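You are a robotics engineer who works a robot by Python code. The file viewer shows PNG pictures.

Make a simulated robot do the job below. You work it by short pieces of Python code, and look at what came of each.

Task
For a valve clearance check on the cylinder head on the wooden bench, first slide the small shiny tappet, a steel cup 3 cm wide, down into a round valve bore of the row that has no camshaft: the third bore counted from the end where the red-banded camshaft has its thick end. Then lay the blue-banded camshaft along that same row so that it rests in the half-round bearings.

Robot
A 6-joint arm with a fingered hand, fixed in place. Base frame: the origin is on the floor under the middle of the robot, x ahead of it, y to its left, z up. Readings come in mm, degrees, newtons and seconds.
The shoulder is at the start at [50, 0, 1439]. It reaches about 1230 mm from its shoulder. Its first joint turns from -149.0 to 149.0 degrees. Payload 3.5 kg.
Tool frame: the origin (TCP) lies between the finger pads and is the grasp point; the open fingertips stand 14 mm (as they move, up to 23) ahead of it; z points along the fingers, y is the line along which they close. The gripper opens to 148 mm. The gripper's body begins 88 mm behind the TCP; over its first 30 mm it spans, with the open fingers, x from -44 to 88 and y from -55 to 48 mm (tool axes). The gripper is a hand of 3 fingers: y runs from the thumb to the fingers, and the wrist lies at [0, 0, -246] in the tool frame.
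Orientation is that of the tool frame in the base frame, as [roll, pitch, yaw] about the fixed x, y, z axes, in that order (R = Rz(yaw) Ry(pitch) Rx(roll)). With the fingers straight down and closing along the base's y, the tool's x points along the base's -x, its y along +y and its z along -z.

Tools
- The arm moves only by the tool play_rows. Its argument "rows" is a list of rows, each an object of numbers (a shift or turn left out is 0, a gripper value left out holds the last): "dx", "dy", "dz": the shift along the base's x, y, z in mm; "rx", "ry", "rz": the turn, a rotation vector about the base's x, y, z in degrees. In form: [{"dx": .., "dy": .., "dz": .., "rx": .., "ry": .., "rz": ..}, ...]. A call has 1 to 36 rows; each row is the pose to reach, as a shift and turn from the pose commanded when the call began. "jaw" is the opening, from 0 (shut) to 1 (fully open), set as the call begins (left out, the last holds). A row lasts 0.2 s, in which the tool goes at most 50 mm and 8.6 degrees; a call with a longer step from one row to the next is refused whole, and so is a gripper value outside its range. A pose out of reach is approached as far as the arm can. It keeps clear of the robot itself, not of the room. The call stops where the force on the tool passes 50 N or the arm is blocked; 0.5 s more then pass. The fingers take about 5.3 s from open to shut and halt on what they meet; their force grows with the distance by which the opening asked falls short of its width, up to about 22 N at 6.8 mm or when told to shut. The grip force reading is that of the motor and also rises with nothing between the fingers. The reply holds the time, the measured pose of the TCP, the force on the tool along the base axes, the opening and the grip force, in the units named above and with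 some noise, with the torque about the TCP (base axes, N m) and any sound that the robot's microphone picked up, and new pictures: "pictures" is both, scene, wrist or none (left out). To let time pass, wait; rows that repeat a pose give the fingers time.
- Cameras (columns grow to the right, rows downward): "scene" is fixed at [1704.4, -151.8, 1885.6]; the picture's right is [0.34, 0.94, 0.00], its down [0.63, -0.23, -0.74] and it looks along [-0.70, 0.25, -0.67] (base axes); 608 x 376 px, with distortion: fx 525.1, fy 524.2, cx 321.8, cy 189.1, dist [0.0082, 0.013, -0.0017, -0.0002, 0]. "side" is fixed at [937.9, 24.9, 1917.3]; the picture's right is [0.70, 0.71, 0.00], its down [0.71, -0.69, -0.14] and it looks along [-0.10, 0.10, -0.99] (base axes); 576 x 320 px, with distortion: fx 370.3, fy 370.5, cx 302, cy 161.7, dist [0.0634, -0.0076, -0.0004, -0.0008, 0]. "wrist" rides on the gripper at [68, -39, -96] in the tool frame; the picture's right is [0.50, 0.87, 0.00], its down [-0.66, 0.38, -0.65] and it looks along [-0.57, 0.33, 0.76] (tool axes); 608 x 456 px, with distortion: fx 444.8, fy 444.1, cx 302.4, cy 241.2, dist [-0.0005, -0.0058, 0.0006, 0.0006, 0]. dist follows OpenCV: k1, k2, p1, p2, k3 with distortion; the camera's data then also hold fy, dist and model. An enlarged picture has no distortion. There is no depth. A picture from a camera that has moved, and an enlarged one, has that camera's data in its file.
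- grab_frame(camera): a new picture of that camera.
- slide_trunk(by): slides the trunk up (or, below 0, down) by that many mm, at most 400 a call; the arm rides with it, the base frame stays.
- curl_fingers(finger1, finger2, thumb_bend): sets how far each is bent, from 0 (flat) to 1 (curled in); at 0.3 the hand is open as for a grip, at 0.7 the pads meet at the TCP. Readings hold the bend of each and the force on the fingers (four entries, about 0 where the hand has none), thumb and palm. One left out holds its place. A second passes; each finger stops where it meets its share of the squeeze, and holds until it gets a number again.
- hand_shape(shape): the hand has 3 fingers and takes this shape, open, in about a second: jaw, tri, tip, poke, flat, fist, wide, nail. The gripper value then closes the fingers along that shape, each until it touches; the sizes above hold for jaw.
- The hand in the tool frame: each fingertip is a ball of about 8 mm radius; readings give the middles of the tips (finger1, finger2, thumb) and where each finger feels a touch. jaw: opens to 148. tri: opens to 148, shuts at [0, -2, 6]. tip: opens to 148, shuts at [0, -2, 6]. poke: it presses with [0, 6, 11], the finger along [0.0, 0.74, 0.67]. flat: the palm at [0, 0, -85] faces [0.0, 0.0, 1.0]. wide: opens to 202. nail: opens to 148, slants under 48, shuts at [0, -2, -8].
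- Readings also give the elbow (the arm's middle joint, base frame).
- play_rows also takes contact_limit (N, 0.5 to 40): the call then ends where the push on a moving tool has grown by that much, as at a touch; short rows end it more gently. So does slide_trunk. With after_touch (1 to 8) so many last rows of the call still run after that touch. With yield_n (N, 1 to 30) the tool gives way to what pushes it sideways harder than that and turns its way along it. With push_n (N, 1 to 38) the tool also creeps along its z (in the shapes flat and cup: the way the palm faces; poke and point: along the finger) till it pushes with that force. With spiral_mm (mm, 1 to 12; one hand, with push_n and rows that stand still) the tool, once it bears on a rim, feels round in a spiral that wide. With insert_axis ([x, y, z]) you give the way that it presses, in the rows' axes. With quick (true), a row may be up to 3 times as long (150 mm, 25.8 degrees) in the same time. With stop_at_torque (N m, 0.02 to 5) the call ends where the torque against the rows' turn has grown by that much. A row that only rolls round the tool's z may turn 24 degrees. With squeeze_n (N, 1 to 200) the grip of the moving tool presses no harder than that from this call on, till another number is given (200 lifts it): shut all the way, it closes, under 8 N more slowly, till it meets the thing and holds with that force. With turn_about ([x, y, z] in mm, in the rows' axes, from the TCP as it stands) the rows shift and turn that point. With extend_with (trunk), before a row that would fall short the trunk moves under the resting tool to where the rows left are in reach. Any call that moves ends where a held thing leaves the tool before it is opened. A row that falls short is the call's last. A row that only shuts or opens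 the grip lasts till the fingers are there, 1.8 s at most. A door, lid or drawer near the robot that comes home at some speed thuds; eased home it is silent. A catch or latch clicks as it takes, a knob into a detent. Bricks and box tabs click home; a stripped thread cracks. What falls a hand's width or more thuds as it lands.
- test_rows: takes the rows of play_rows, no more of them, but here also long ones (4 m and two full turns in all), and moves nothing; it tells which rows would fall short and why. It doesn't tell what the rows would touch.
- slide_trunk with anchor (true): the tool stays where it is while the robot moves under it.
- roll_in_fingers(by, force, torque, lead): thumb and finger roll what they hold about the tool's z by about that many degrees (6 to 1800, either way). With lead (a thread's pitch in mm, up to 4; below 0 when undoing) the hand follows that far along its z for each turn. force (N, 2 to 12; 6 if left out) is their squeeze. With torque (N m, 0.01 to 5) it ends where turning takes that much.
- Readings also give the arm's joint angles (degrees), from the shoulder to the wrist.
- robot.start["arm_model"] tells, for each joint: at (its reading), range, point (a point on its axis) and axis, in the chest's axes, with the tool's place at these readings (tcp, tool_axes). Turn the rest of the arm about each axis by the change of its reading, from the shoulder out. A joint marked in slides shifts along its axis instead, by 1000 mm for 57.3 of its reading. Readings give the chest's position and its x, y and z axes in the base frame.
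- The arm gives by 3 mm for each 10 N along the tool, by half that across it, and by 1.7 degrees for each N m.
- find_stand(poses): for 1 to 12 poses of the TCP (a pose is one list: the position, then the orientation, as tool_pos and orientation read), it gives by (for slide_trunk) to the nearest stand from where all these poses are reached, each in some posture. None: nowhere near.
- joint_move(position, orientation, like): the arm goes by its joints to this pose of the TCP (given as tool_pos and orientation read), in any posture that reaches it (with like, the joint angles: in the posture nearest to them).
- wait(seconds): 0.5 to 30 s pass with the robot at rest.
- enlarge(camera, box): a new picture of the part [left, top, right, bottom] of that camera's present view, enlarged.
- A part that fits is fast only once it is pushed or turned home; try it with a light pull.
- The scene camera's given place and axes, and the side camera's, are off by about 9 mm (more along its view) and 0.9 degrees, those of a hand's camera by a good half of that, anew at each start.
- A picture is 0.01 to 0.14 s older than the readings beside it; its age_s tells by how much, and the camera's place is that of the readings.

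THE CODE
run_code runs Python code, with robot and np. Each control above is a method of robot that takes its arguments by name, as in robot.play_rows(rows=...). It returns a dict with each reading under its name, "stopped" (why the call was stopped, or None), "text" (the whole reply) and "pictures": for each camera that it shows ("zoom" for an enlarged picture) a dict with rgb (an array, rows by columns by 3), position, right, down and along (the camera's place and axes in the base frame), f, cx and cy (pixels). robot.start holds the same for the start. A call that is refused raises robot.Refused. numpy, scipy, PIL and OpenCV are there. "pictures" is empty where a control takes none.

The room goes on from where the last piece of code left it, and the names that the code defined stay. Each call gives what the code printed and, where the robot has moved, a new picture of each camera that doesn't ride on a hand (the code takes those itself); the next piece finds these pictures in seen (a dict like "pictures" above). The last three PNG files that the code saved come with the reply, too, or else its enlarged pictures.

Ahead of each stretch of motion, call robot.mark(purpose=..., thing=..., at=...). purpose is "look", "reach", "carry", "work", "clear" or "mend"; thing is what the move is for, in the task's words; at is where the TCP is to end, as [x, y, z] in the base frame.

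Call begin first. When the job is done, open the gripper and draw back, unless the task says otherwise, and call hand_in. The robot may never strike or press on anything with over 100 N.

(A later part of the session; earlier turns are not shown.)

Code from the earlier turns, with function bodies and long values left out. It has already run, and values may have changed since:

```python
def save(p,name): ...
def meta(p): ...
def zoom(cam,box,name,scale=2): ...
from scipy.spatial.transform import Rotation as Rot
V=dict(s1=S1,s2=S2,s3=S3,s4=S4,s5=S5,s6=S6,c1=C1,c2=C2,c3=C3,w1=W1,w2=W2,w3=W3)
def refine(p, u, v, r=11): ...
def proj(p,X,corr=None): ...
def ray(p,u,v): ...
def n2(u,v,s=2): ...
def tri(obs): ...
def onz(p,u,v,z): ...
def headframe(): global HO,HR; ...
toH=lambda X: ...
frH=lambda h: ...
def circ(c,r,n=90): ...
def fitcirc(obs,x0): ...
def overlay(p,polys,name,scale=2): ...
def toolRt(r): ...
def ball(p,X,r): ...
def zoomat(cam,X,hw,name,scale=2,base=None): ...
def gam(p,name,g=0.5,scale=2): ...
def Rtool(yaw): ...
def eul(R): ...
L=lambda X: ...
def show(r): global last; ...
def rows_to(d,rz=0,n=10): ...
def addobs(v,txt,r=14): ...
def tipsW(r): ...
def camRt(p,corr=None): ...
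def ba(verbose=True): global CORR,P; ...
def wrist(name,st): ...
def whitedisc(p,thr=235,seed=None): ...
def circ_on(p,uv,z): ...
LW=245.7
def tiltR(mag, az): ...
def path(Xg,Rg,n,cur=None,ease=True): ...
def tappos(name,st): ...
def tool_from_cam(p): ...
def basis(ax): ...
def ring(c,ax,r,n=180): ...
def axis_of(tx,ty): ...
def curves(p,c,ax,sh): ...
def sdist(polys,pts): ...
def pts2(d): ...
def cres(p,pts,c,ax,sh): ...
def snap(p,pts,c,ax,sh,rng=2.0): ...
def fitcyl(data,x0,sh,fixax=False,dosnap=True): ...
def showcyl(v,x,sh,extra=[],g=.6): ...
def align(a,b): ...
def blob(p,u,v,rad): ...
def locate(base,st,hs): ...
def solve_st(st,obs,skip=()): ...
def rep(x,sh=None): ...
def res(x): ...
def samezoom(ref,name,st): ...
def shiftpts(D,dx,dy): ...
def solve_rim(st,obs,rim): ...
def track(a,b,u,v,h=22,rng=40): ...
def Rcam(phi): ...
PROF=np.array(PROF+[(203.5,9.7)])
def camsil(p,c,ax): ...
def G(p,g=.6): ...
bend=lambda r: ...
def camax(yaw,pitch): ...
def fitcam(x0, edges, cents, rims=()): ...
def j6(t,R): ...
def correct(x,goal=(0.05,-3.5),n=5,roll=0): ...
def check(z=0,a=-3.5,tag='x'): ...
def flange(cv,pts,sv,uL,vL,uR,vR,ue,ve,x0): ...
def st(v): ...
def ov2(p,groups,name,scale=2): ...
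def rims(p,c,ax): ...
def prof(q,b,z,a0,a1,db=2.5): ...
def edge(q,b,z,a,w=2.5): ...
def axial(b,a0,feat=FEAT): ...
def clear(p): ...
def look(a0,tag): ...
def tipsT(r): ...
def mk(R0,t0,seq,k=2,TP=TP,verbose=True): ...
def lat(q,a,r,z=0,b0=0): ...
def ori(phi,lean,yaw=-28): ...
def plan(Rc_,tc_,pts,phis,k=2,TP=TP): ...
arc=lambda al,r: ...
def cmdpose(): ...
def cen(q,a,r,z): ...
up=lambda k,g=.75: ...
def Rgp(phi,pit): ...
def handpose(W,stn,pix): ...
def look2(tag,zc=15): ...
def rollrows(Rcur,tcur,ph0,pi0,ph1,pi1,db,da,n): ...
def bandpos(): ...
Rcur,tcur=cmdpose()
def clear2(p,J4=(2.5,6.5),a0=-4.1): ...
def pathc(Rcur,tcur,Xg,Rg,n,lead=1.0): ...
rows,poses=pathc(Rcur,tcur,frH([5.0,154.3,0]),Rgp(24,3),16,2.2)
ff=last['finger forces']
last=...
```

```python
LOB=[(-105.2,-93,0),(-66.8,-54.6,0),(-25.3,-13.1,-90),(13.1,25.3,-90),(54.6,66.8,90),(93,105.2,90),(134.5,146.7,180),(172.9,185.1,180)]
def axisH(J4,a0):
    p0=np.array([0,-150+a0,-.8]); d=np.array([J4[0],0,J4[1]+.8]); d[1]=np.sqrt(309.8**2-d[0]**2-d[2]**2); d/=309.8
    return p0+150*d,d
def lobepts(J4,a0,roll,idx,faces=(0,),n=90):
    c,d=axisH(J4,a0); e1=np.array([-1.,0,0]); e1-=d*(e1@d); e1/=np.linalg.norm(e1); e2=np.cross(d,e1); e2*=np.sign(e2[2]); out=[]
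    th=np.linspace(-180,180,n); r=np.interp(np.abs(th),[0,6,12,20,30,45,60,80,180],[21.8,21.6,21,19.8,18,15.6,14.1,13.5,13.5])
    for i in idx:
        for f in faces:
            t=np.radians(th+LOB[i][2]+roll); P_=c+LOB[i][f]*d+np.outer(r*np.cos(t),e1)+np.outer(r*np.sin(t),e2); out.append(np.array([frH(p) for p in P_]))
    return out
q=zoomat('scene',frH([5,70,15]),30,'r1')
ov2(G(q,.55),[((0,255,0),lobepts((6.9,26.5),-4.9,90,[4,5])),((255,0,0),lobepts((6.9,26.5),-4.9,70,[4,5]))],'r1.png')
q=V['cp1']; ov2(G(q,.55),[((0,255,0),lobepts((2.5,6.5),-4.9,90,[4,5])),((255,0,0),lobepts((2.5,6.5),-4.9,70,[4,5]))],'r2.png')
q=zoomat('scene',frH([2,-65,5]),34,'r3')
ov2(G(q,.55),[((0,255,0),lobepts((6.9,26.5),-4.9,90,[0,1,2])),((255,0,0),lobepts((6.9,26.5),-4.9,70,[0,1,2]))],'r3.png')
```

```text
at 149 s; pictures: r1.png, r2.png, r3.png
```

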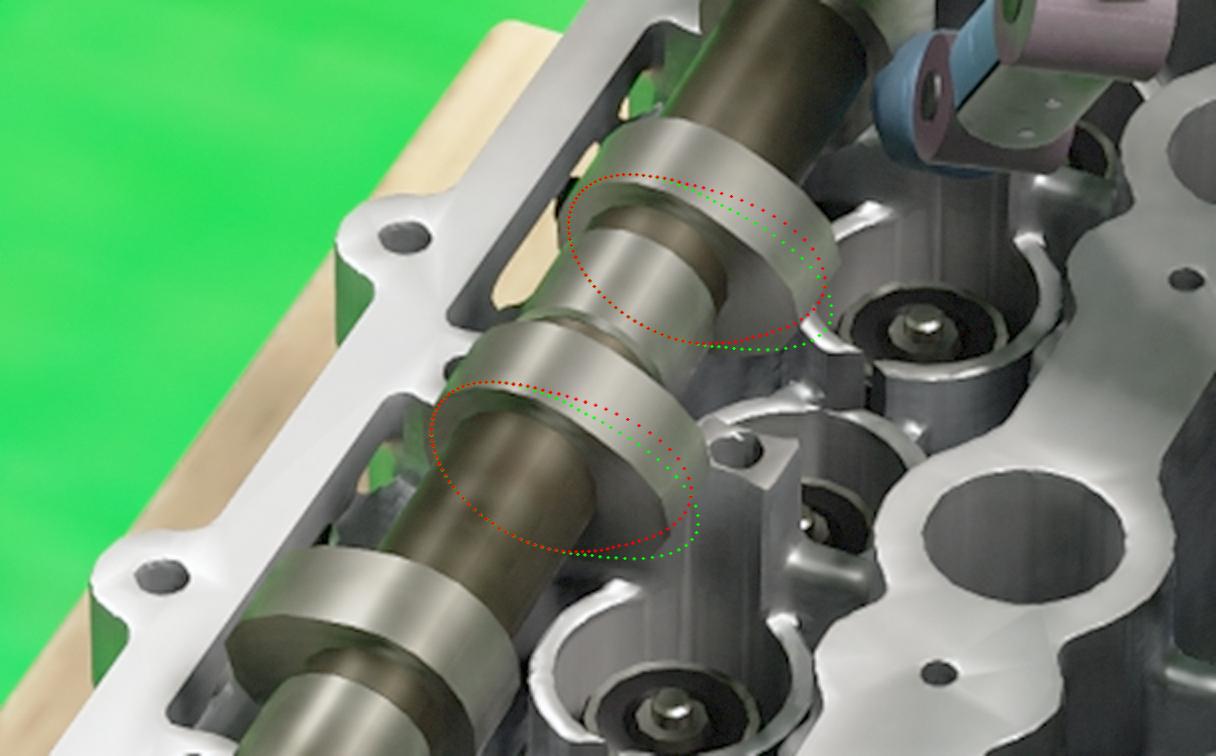

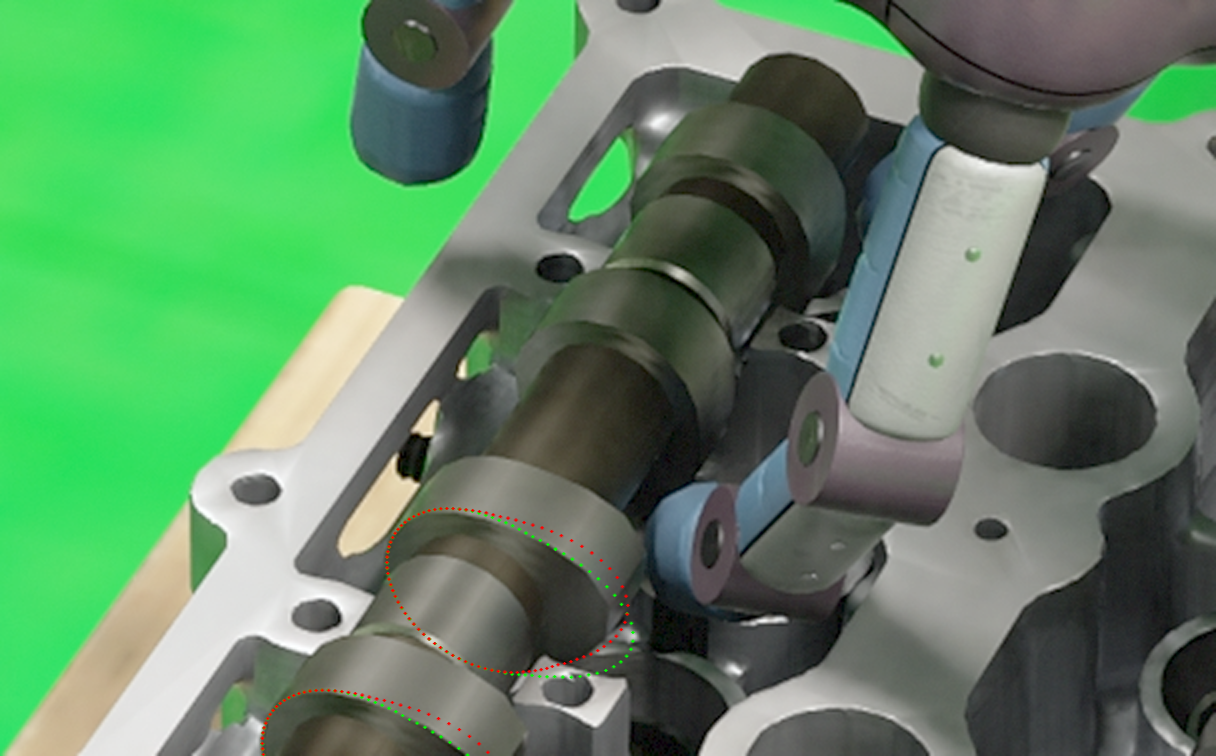

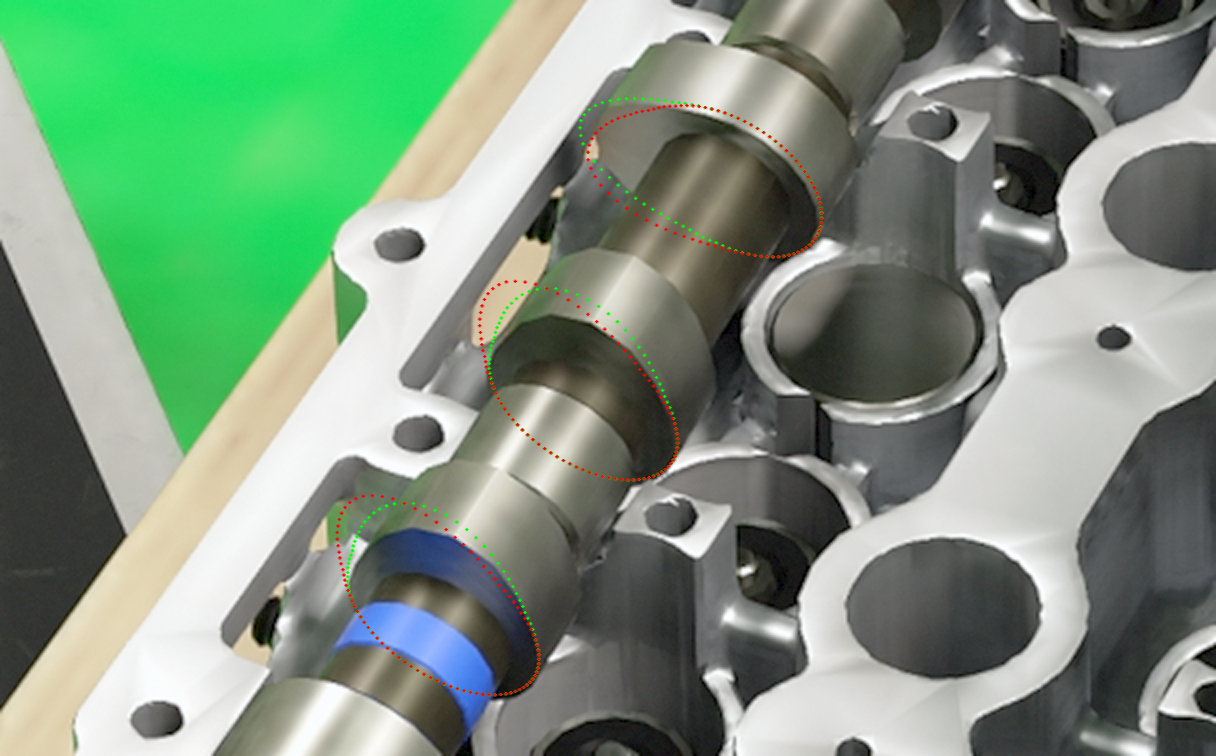

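```python
def lobepts(J4,a0,roll,idx,faces=(0,),n=90,db=0):
    c,d=axisH(J4,a0); c=c+[db,0,0]; e1=np.array([-1.,0,0]); e1-=d*(e1@d); e1/=np.linalg.norm(e1); e2=np.cross(d,e1); e2*=np.sign(e2[2]); out=[]
    th=np.linspace(-180,180,n); r=np.interp(np.abs(th),[0,6,12,20,30,45,60,80,180],[18.9,18.8,18.5,17.8,16.7,15.1,14.0,13.5,13.5])
    for i in idx:
        for f in faces:
            t=np.radians(th+LOB[i][2]+roll); P_=c+LOB[i][f]*d+np.outer(r*np.cos(t),e1)+np.outer(r*np.sin(t),e2); out.append(np.array([frH(p) for p in P_]))
    return out
q=V['r1']; ov2(G(q,.55),[((0,255,0),lobepts((6.3,26.0),-4.9,86,[3,4,5]))],'r1.png')
q=V['r3']; ov2(G(q,.55),[((0,255,0),lobepts((6.3,26.0),-4.9,86,[0,1,2]))],'r3.png')
q=zoomat('scene',frH([111,-40,0]),44,'r2'); ov2(G(q,.5),[((0,255,0),lobepts((0,-.8),-6.1,0,[0,1,2,3,4],db=111.6))],'r2.png')
```

```text
at 149 s; pictures: r1.png, r3.png, r2.png
```

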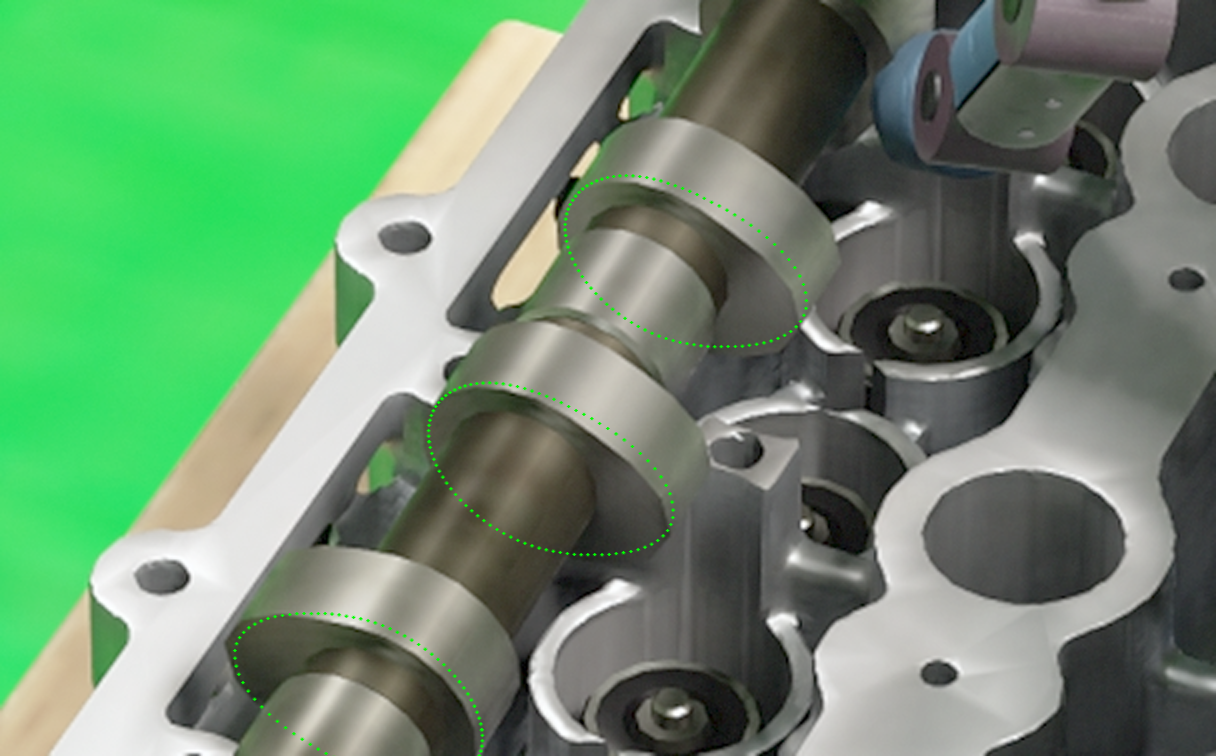

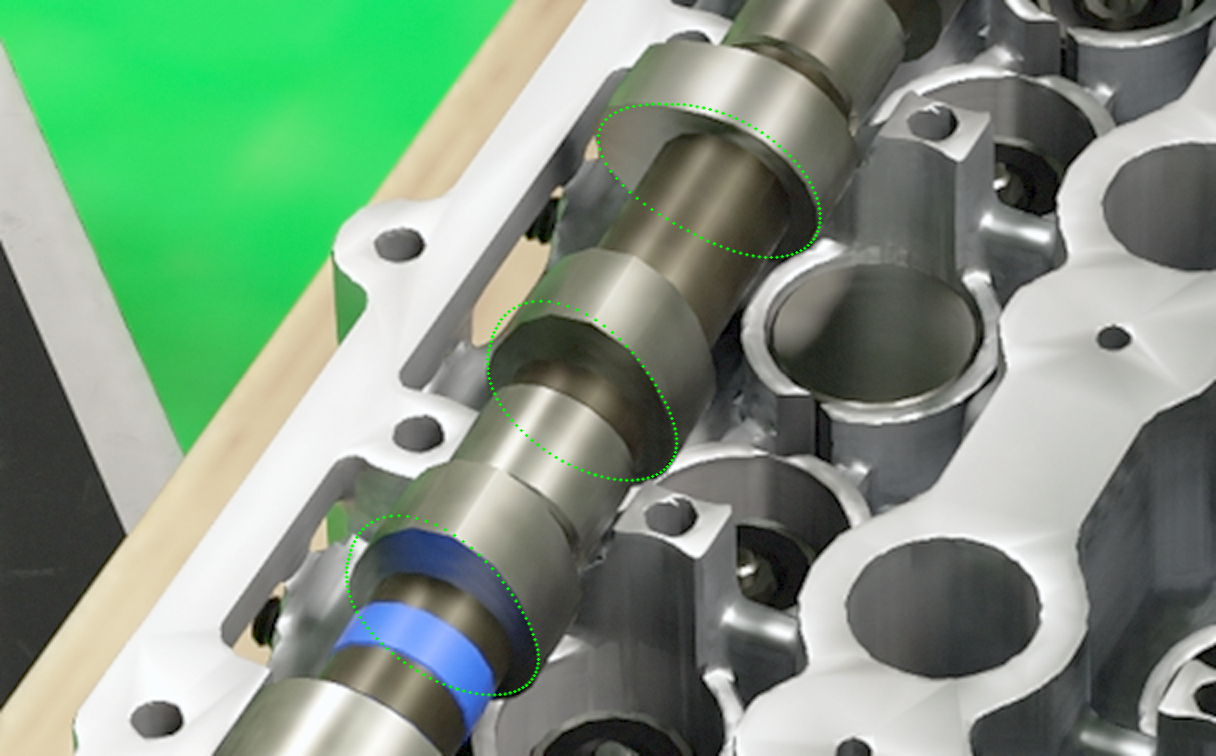

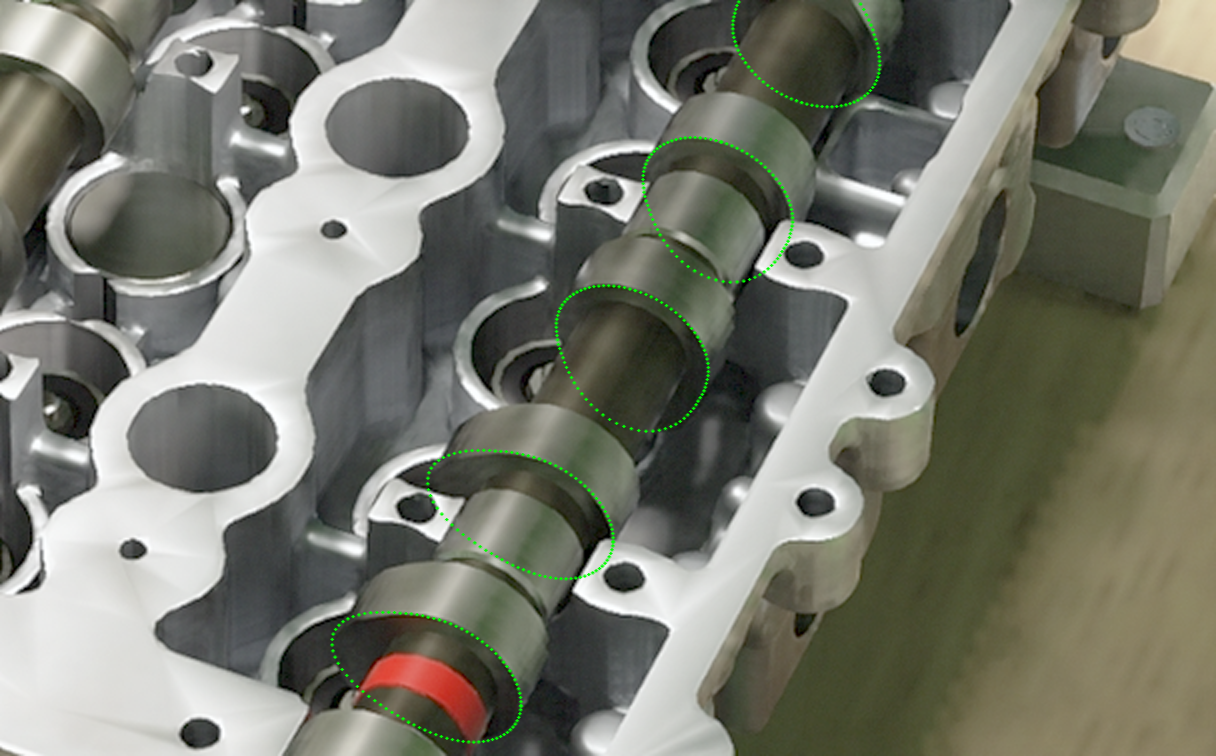

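```python
CJ=np.array([0,7.,10.])
robot.mark(purpose='mend',thing='blue-banded camshaft',at=[float(x) for x in frH([-15,153,70])])
last=robot.slide_trunk(by=8,contact_limit=20); print(last['stopped'],last['finger forces'],last['fingertips']); st(last)
Rcur,tcur=cmdpose(); print(toH(tcur),toH(tcur+Rcur@CJ))
def rollrows2(Rcur,tcur,ph0,pi0,ph1,pi1,bprof,da,n):
    c0=tcur+Rcur@CJ; wz=tcur[2]-LW*Rcur[2,2]; rows=[]
    for k in range(1,n+1):
        s=k/n; s=s*s*(3-2*s); Rk=Rgp(ph0+(ph1-ph0)*s,pi0+(pi1-pi0)*s**2); X=c0+HR@[bprof(s),da*s**3,0]-Rk@CJ; X[2]=wz+LW*Rk[2,2]
        d=X-tcur; g=np.degrees(Rot.from_matrix(Rk@Rcur.T).as_rotvec())
        rows.append(dict(dx=float(d[0]),dy=float(d[1]),dz=float(d[2]),rx=float(g[0]),ry=float(g[1]),rz=float(g[2])))
        print(round(ph0+(ph1-ph0)*s),np.round(toH(X+Rk@CJ),1).tolist(),end='; ')
    print(); assert robot.test_rows(rows=rows)['text'].startswith('every')
    return rows,Rk,X
rows,Rk,Xk=rollrows2(Rcur,tcur,24,3,-39,7,lambda s:np.interp(s,[0,.25,.6,1],[0,-4.5,-5.5,-8]),-2,16)
last=robot.play_rows(rows=rows); print(last['stopped'],last['finger forces'],last['fingertips'],last.get('touch')); st(last)
print(last['orientation'],bandpos())
look2('p3',40)
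```

```text
None [8.1, 8.0, 0.0, 0.0, 13.3, 0.0] [[29.0, 19.8, 6.9], [-23.4, 24.0, 7.8], [-0.3, -11.7, 7.9]]
[  5.  152.7  46.8] F [-0.4 -3.3 -7.1] T [ 0.06 -0.01  0.02] 
 [[ 20.2 182.4  33.9]
 [ 23.8 130.2  28.8]
 [ -8.9 152.5  44.3]]
[  4.72 155.22  46.36] [  7.   155.73  34.38]
23 [6.8, 155.7, 32.9]; 21 [6.2, 155.7, 29.8]; 18 [5.3, 155.7, 25.5]; 14 [4.2, 155.7, 21.0]; 9 [2.8, 155.7, 17.2]; 4 [2.3, 155.7, 15.1]; -2 [2.1, 155.6, 15.4]; -8 [1.8, 155.5, 18.2]; -13 [1.5, 155.3, 23.8]; -19 [1.0, 155.1, 31.7]; -24 [0.5, 154.8, 41.2]; -29 [-0.0, 154.5, 51.5]; -33 [-0.4, 154.2, 61.3]; -36 [-0.7, 154.0, 69.6]; -38 [-0.9, 153.8, 75.3]; -39 [-1.0, 153.7, 77.4]; 
stopped in row 14: the held thing left the tool; the commanded pose is now the measured one [0.1, 0.0, 0.1, 0.1, 0.1, 0.1] [[23.9, 10.7, 4.6], [-18.8, 10.5, 6.1], [-0.2, -8.5, 5.9]] None
[-11.  151.9  66.9] F [ 0.2 -0.2  0. ] T [-0.01 -0.03 -0.01] 
 [[  0.4 175.5  71.6]
 [  1.3 133.2  65.5]
 [-14.8 152.8  57.3]]
[146.6, -6.4, 135.2] [ 1.96 -0.12]
at 154 s; pictures: scene, side, wp3.png, cp3.png, sp3.png
```

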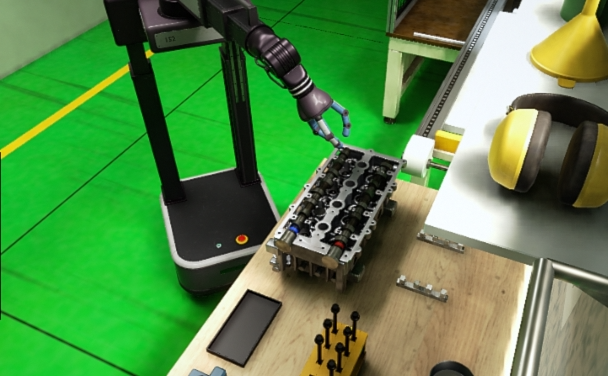

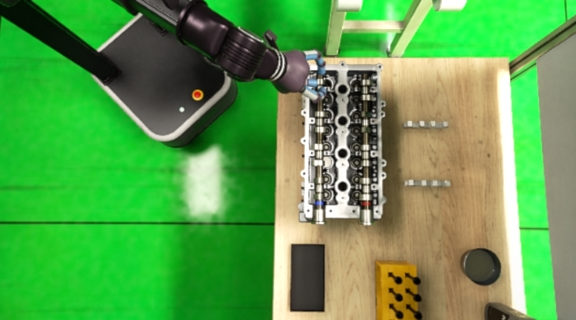

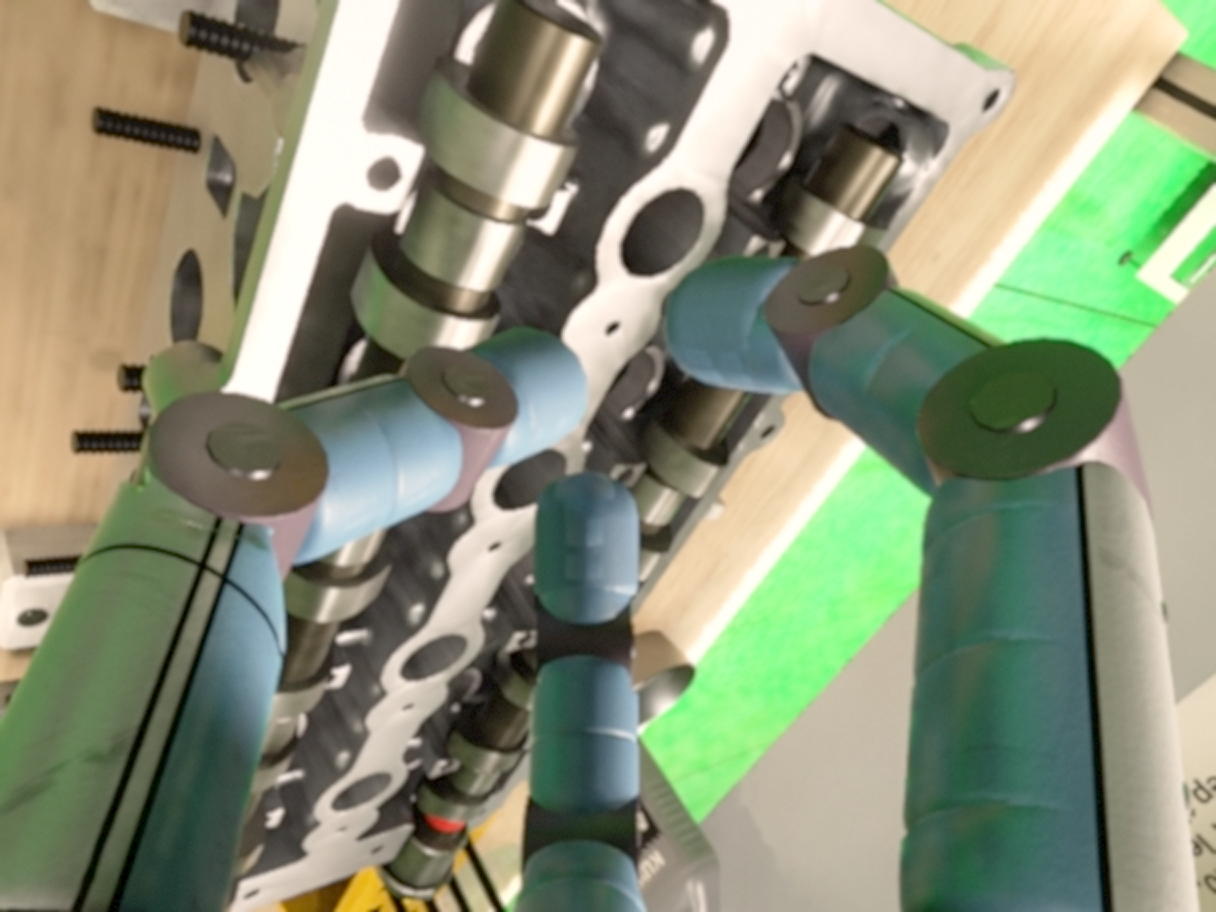

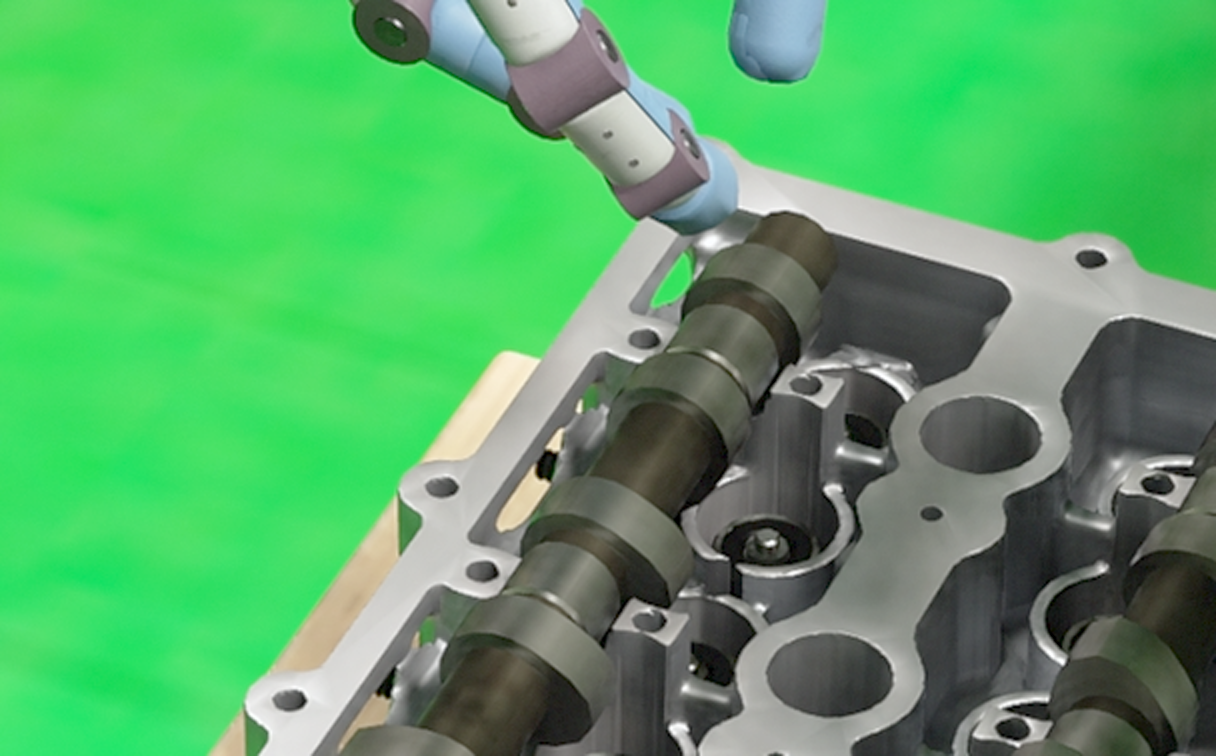

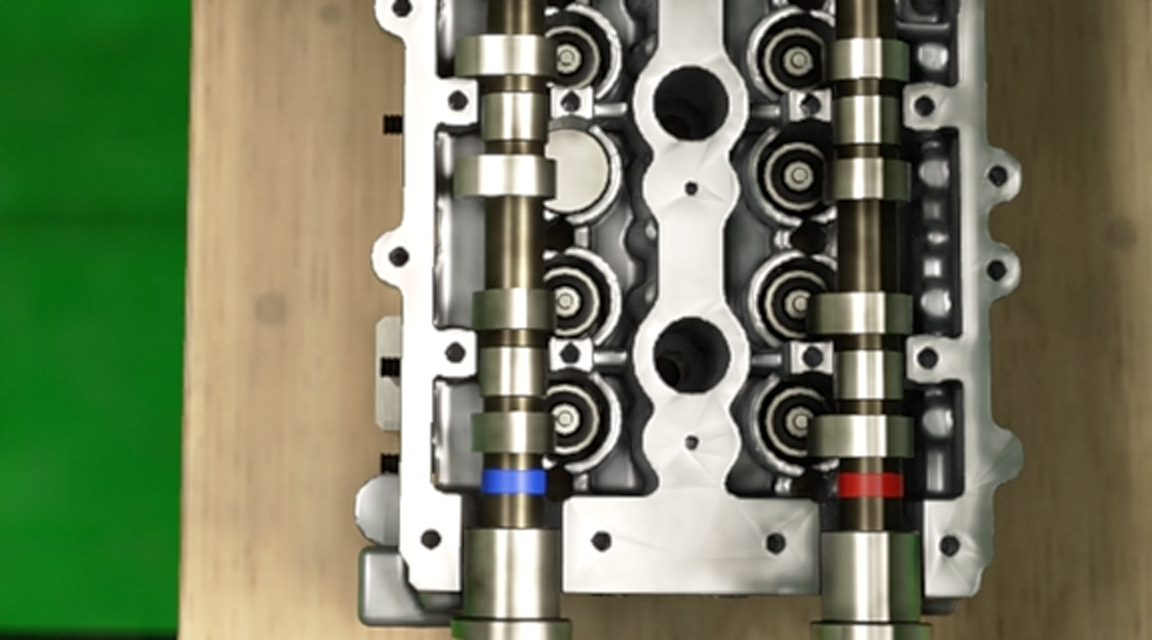

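```python
print(last['text'])
look(-5.8,'p4'); print(bandpos())
q=zoomat('scene',frH([2,-65,5]),34,'r3')
ov2(G(q,.55),[((0,255,0),lobepts((0,-.8),-5.8,95,[0,1,2]))],'r3.png')
```

```text
time: 153.7
tool_pos: [743.3, 251.1, 1101.0]
orientation: [146.6, -6.4, 135.2]
force: [0.3, 0.0, 0.0]
ft_torque: [0.01, -0.03, -0.01]
grip_width: 14.7
grasp_force: 0.1
shape: fingers
bend: [0.61, 0.62, 0.7]
finger forces: [0.1, 0.0, 0.1, 0.1, 0.1, 0.1]
fingertips: [[23.9, 10.7, 4.6], [-18.8, 10.5, 6.1], [-0.2, -8.5, 5.9]]
joint angles: [-12.8, 0.0, 5.4, 5.4, 24.3, -65.4, -35.8]
elbow: [562.8, 116.9, 1305.0]
joints allow a turn about the tool's z of: [200.0, -130.0]
trunk travel left (down, up): [-820.0, 150.0]
chest position: [-0.9, -0.5, 1304.2]
chest axes: [[1.0, 0.0, 0.0], [0.0, 1.0, -0.0001], [0.0, 0.0001, 1.0]]
stopped in row 14: the held thing left the tool; the commanded pose is now the measured one
[ 1.97 -0.12]
at 154 s; pictures: cp4.png, sp4.png, r3.png
```

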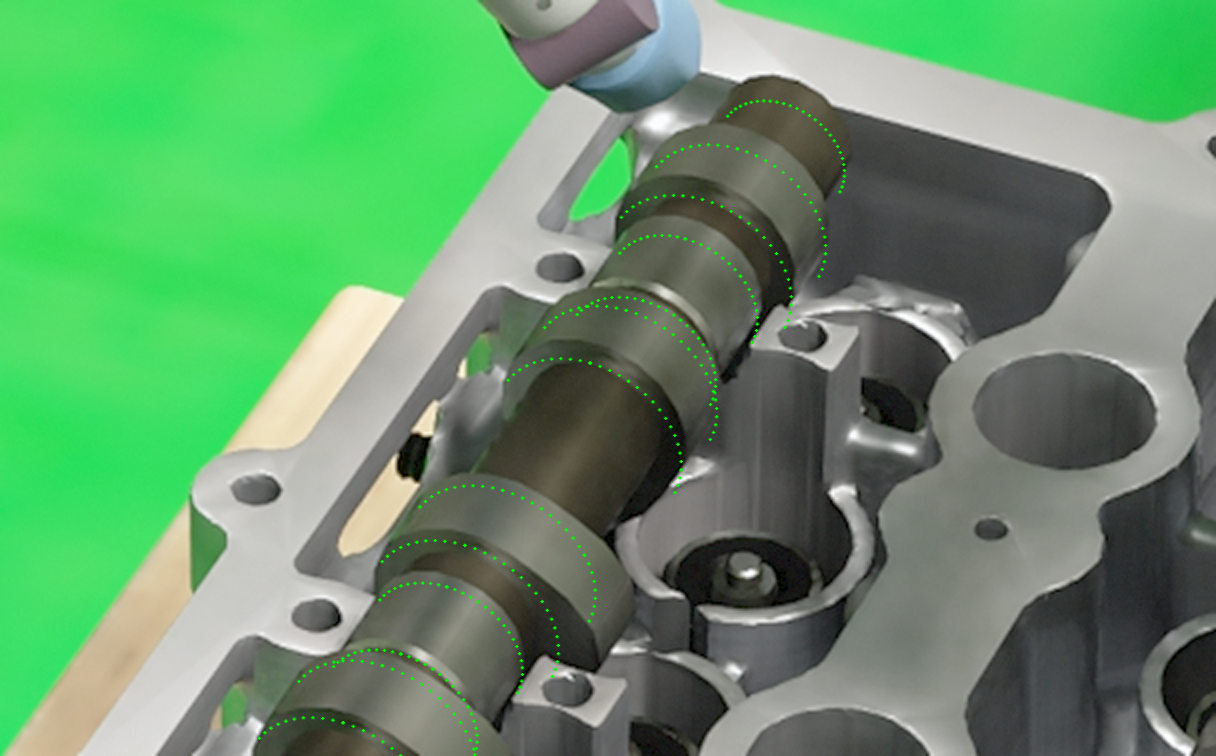

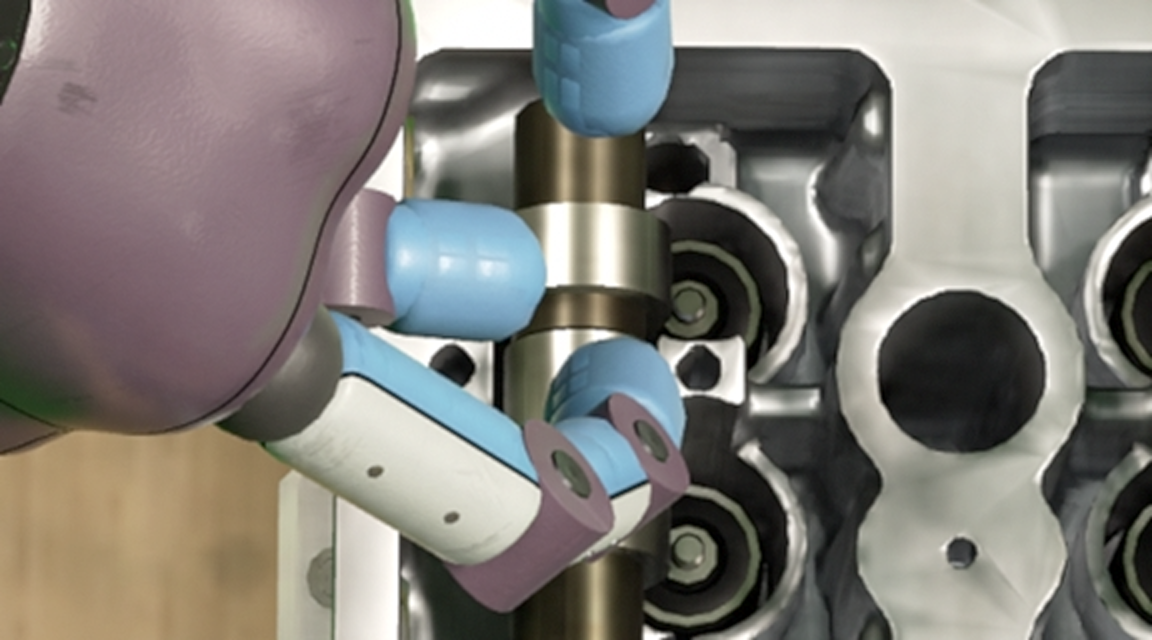

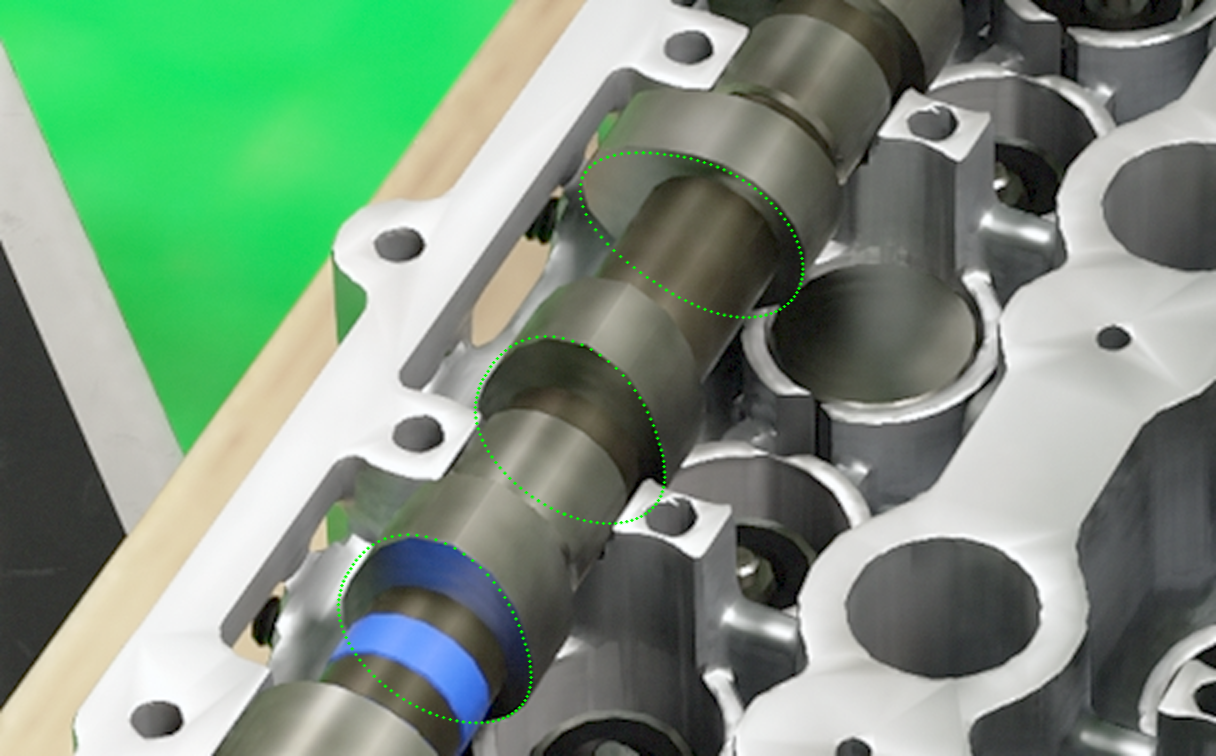

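```python
Rcur,tcur=cmdpose(); print(np.round(toH(tcur),1), 'wrist z',toH(tcur-LW*Rcur[:,2]))
rows,poses=pathc(Rcur,tcur,frH([2.3,154.6,0]),Rgp(24,3.5),15,2.2)
for k,(Rk,X) in enumerate(poses):
    g=14*max(0,.2*(k+1)-.3); T=tipsT(min(42.,14+g)); T[2,1]=-min(42,8+g)
    tp=[toH(X+Rk@x) for x in T]; print(k,np.round(toH(X),1),np.round(tp,0).tolist(),np.round([clear2(p,(-.3,4.3),-5) for p in tp],1))
print(robot.test_rows(rows=rows)['text'][:200], j6(poses[-1][1],poses[-1][0]))
print([ (j.get('range')) for j in robot.start['arm_model']['joints']] if isinstance(robot.start['arm_model'],dict) and 'joints' in robot.start['arm_model'] else robot.start['arm_model'])
```

```text
[-10.6 153.1  67.3] wrist z [-146.24  133.27  271.22]
0 [-10.3 153.1  65.6] [[-1.0, 165.0, 65.0], [-1.0, 141.0, 63.0], [-14.0, 154.0, 56.0]] [36.  34.2 30.9]
1 [ -9.3 153.2  60.9] [[0.0, 167.0, 61.0], [1.0, 140.0, 59.0], [-14.0, 154.0, 51.0]] [31.4 29.5 26.3]
2 [ -7.8 153.4  54.2] [[3.0, 169.0, 55.0], [3.0, 138.0, 52.0], [-16.0, 154.0, 43.0]] [25.1 22.9 20.2]
3 [ -6.1 153.6  46.6] [[6.0, 172.0, 47.0], [6.0, 136.0, 44.0], [-18.0, 154.0, 35.0]] [17.7 15.3 14.6]
4 [ -4.4 153.8  39.2] [[9.0, 175.0, 39.0], [9.0, 134.0, 36.0], [-19.0, 155.0, 28.0]] [10.6  8.  10.7]
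5 [ -2.7 154.   32.9] [[12.0, 177.0, 32.0], [12.0, 131.0, 28.0], [-21.0, 155.0, 22.0]] [4.7 2.2 8.8]
6 [ -1.2 154.2  28.4] [[14.0, 180.0, 26.0], [14.0, 129.0, 22.0], [-24.0, 155.0, 19.0]] [ 1.1 -1.4  8.8]
7 [  0.1 154.3  26.3] [[16.0, 183.0, 23.0], [16.0, 127.0, 19.0], [-26.0, 155.0, 20.0]] [ 0.1 -2.  10.4]
8 [  1.  154.4  26.7] [[18.0, 185.0, 22.0], [18.0, 125.0, 17.0], [-28.0, 155.0, 23.0]] [ 1.5 -0.4 13.1]
9 [  1.6 154.5  29.2] [[19.0, 188.0, 23.0], [19.0, 122.0, 18.0], [-31.0, 155.0, 28.0]] [ 4.3  2.1 17.4]
10 [  2.  154.6  33.3] [[20.0, 190.0, 25.0], [20.0, 120.0, 20.0], [-33.0, 154.0, 36.0]] [ 7.7  5.2 23.3]
11 [  2.2 154.6  38.1] [[20.0, 192.0, 28.0], [20.0, 119.0, 24.0], [-35.0, 154.0, 44.0]] [10.4  7.6 30.1]
12 [  2.3 154.6  42.6] [[20.0, 192.0, 32.0], [20.0, 119.0, 27.0], [-37.0, 154.0, 52.0]] [12.3  9.2 37. ]
13 [  2.3 154.6  45.9] [[19.0, 192.0, 34.0], [19.0, 119.0, 30.0], [-39.0, 154.0, 57.0]] [13.9 10.7 41.9]
14 [  2.3 154.6  47.2] [[19.0, 192.0, 35.0], [19.0, 119.0, 31.0], [-39.0, 154.0, 59.0]] [14.5 11.3 43.2]
every row is in reach
fingertips at the last pose, as now bent (base frame): [[739.0, 285.0, 1074.0], [769.0, 254.0, 1070.0], [744.0, 256.0, 1079.0]] -113.40208103259944
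{'at': [-16.59, 0.0, 5.21, 5.21, -0.01, -90.0, -73.4], 'range': [[-147.0, 147.0], [0.0, 0.0], [0.0, 16.0], [0.0, 16.0], [-164.0, 164.0], [-115.0, 115.0], [-172.0, 172.0]], 'point': [[50.0, -0.1, -109.9], [50.1, -0.1, 0.1], [443.8, 117.2, 0.1], [550.1, 148.9, 0.1], [550.1, 148.9, 0.1], [645.9, 177.4, 0.1], [645.9, 177.4, -64.9]], 'axis': [[0.0, 0.0001, -1.0], [0.0, 0.0, 0.0], [0.9584, 0.2856, 0.0], [0.9584, 0.2856, 0.0], [0.9584, 0.2856, 0.0], [0.2856, -0.9584, 0.0], [0.0, 0.0, -1.0]], 'slides': [False, False, True, True, False, False, False], 'tcp': [645.9, 177.4, -245.6], 'tool_axes': [[-1.0, 0.0001, 0.0], [0.0001, 1.0, 0.0], [0.0, 0.0, -1.0]]}
at 154 s; pictures: scene, side
```

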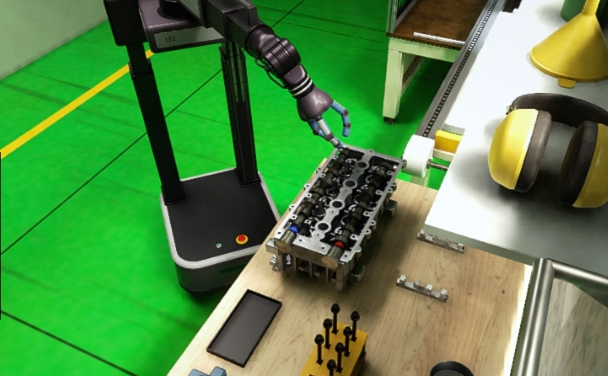

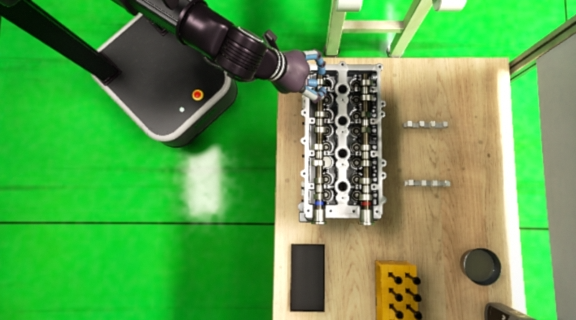

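```python
for k,r in enumerate(rows):
    d=HR@[4.5*np.sin(np.pi*(k+1)/len(rows))**2,0,0]; r['dx']+=float(d[0]); r['dy']+=float(d[1])
robot.mark(purpose='mend',thing='blue-banded camshaft',at=[float(x) for x in frH([-2.4,154.6,9])])
last=robot.play_rows(rows=rows,jaw=(2*42-16)/148); print(last['stopped']); st(last)
if not last['stopped']:
    last=robot.slide_trunk(by=-38,contact_limit=6); print(last['stopped']); st(last)
print(last['text'])
Rcur,tcur=cmdpose(); print(np.round(toH(tcur),1))
look(-5.8,'p5')
```

```text
None
[  2.8 154.   46.6] F [-0.8  0.9 -0.1] T [ 0.02 -0.01 -0.01] 
 [[ 20.7 191.4  34.6]
 [ 18.4 118.2  29.4]
 [-36.9 153.5  58.7]]
None
[  1.2 154.6   8.4] F [-0.4 -0.4 -0.3] T [-0.    0.01 -0.02] 
 [[ 19.1 192.1  -3.5]
 [ 16.8 118.8  -8.8]
 [-38.5 154.1  20.5]]
time: 160.1
tool_pos: [750.0, 261.6, 1042.5]
orientation: [-155.7, -3.9, 133.5]
force: [0.0, -0.5, -0.3]
ft_torque: [-0.01, 0.01, -0.02]
grip_width: 67.4
grasp_force: 0.0
shape: tri
bend: [0.52, 0.52, 0.52]
finger forces: [0.1, 0.1, 0.1, 0.1, 0.1, 0.0]
fingertips: [[37.0, 21.4, 6.2], [-36.5, 21.1, 6.7], [-0.7, -41.2, 5.2]]
joint angles: [-22.3, 0.0, 11.7, 11.7, -5.8, -113.9, -23.3]
elbow: [742.1, 282.5, 1266.7]
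trunk travel left (down, up): [-782.0, 188.0]
chest position: [0.2, 0.1, 1266.0]
chest axes: [[1.0, 0.0, 0.0], [0.0, 1.0, -0.0001], [0.0, 0.0001, 1.0]]
[  1.3 154.4   9.7]
at 160 s; pictures: scene, side, wp5.png, cp5.png, sp5.png
```

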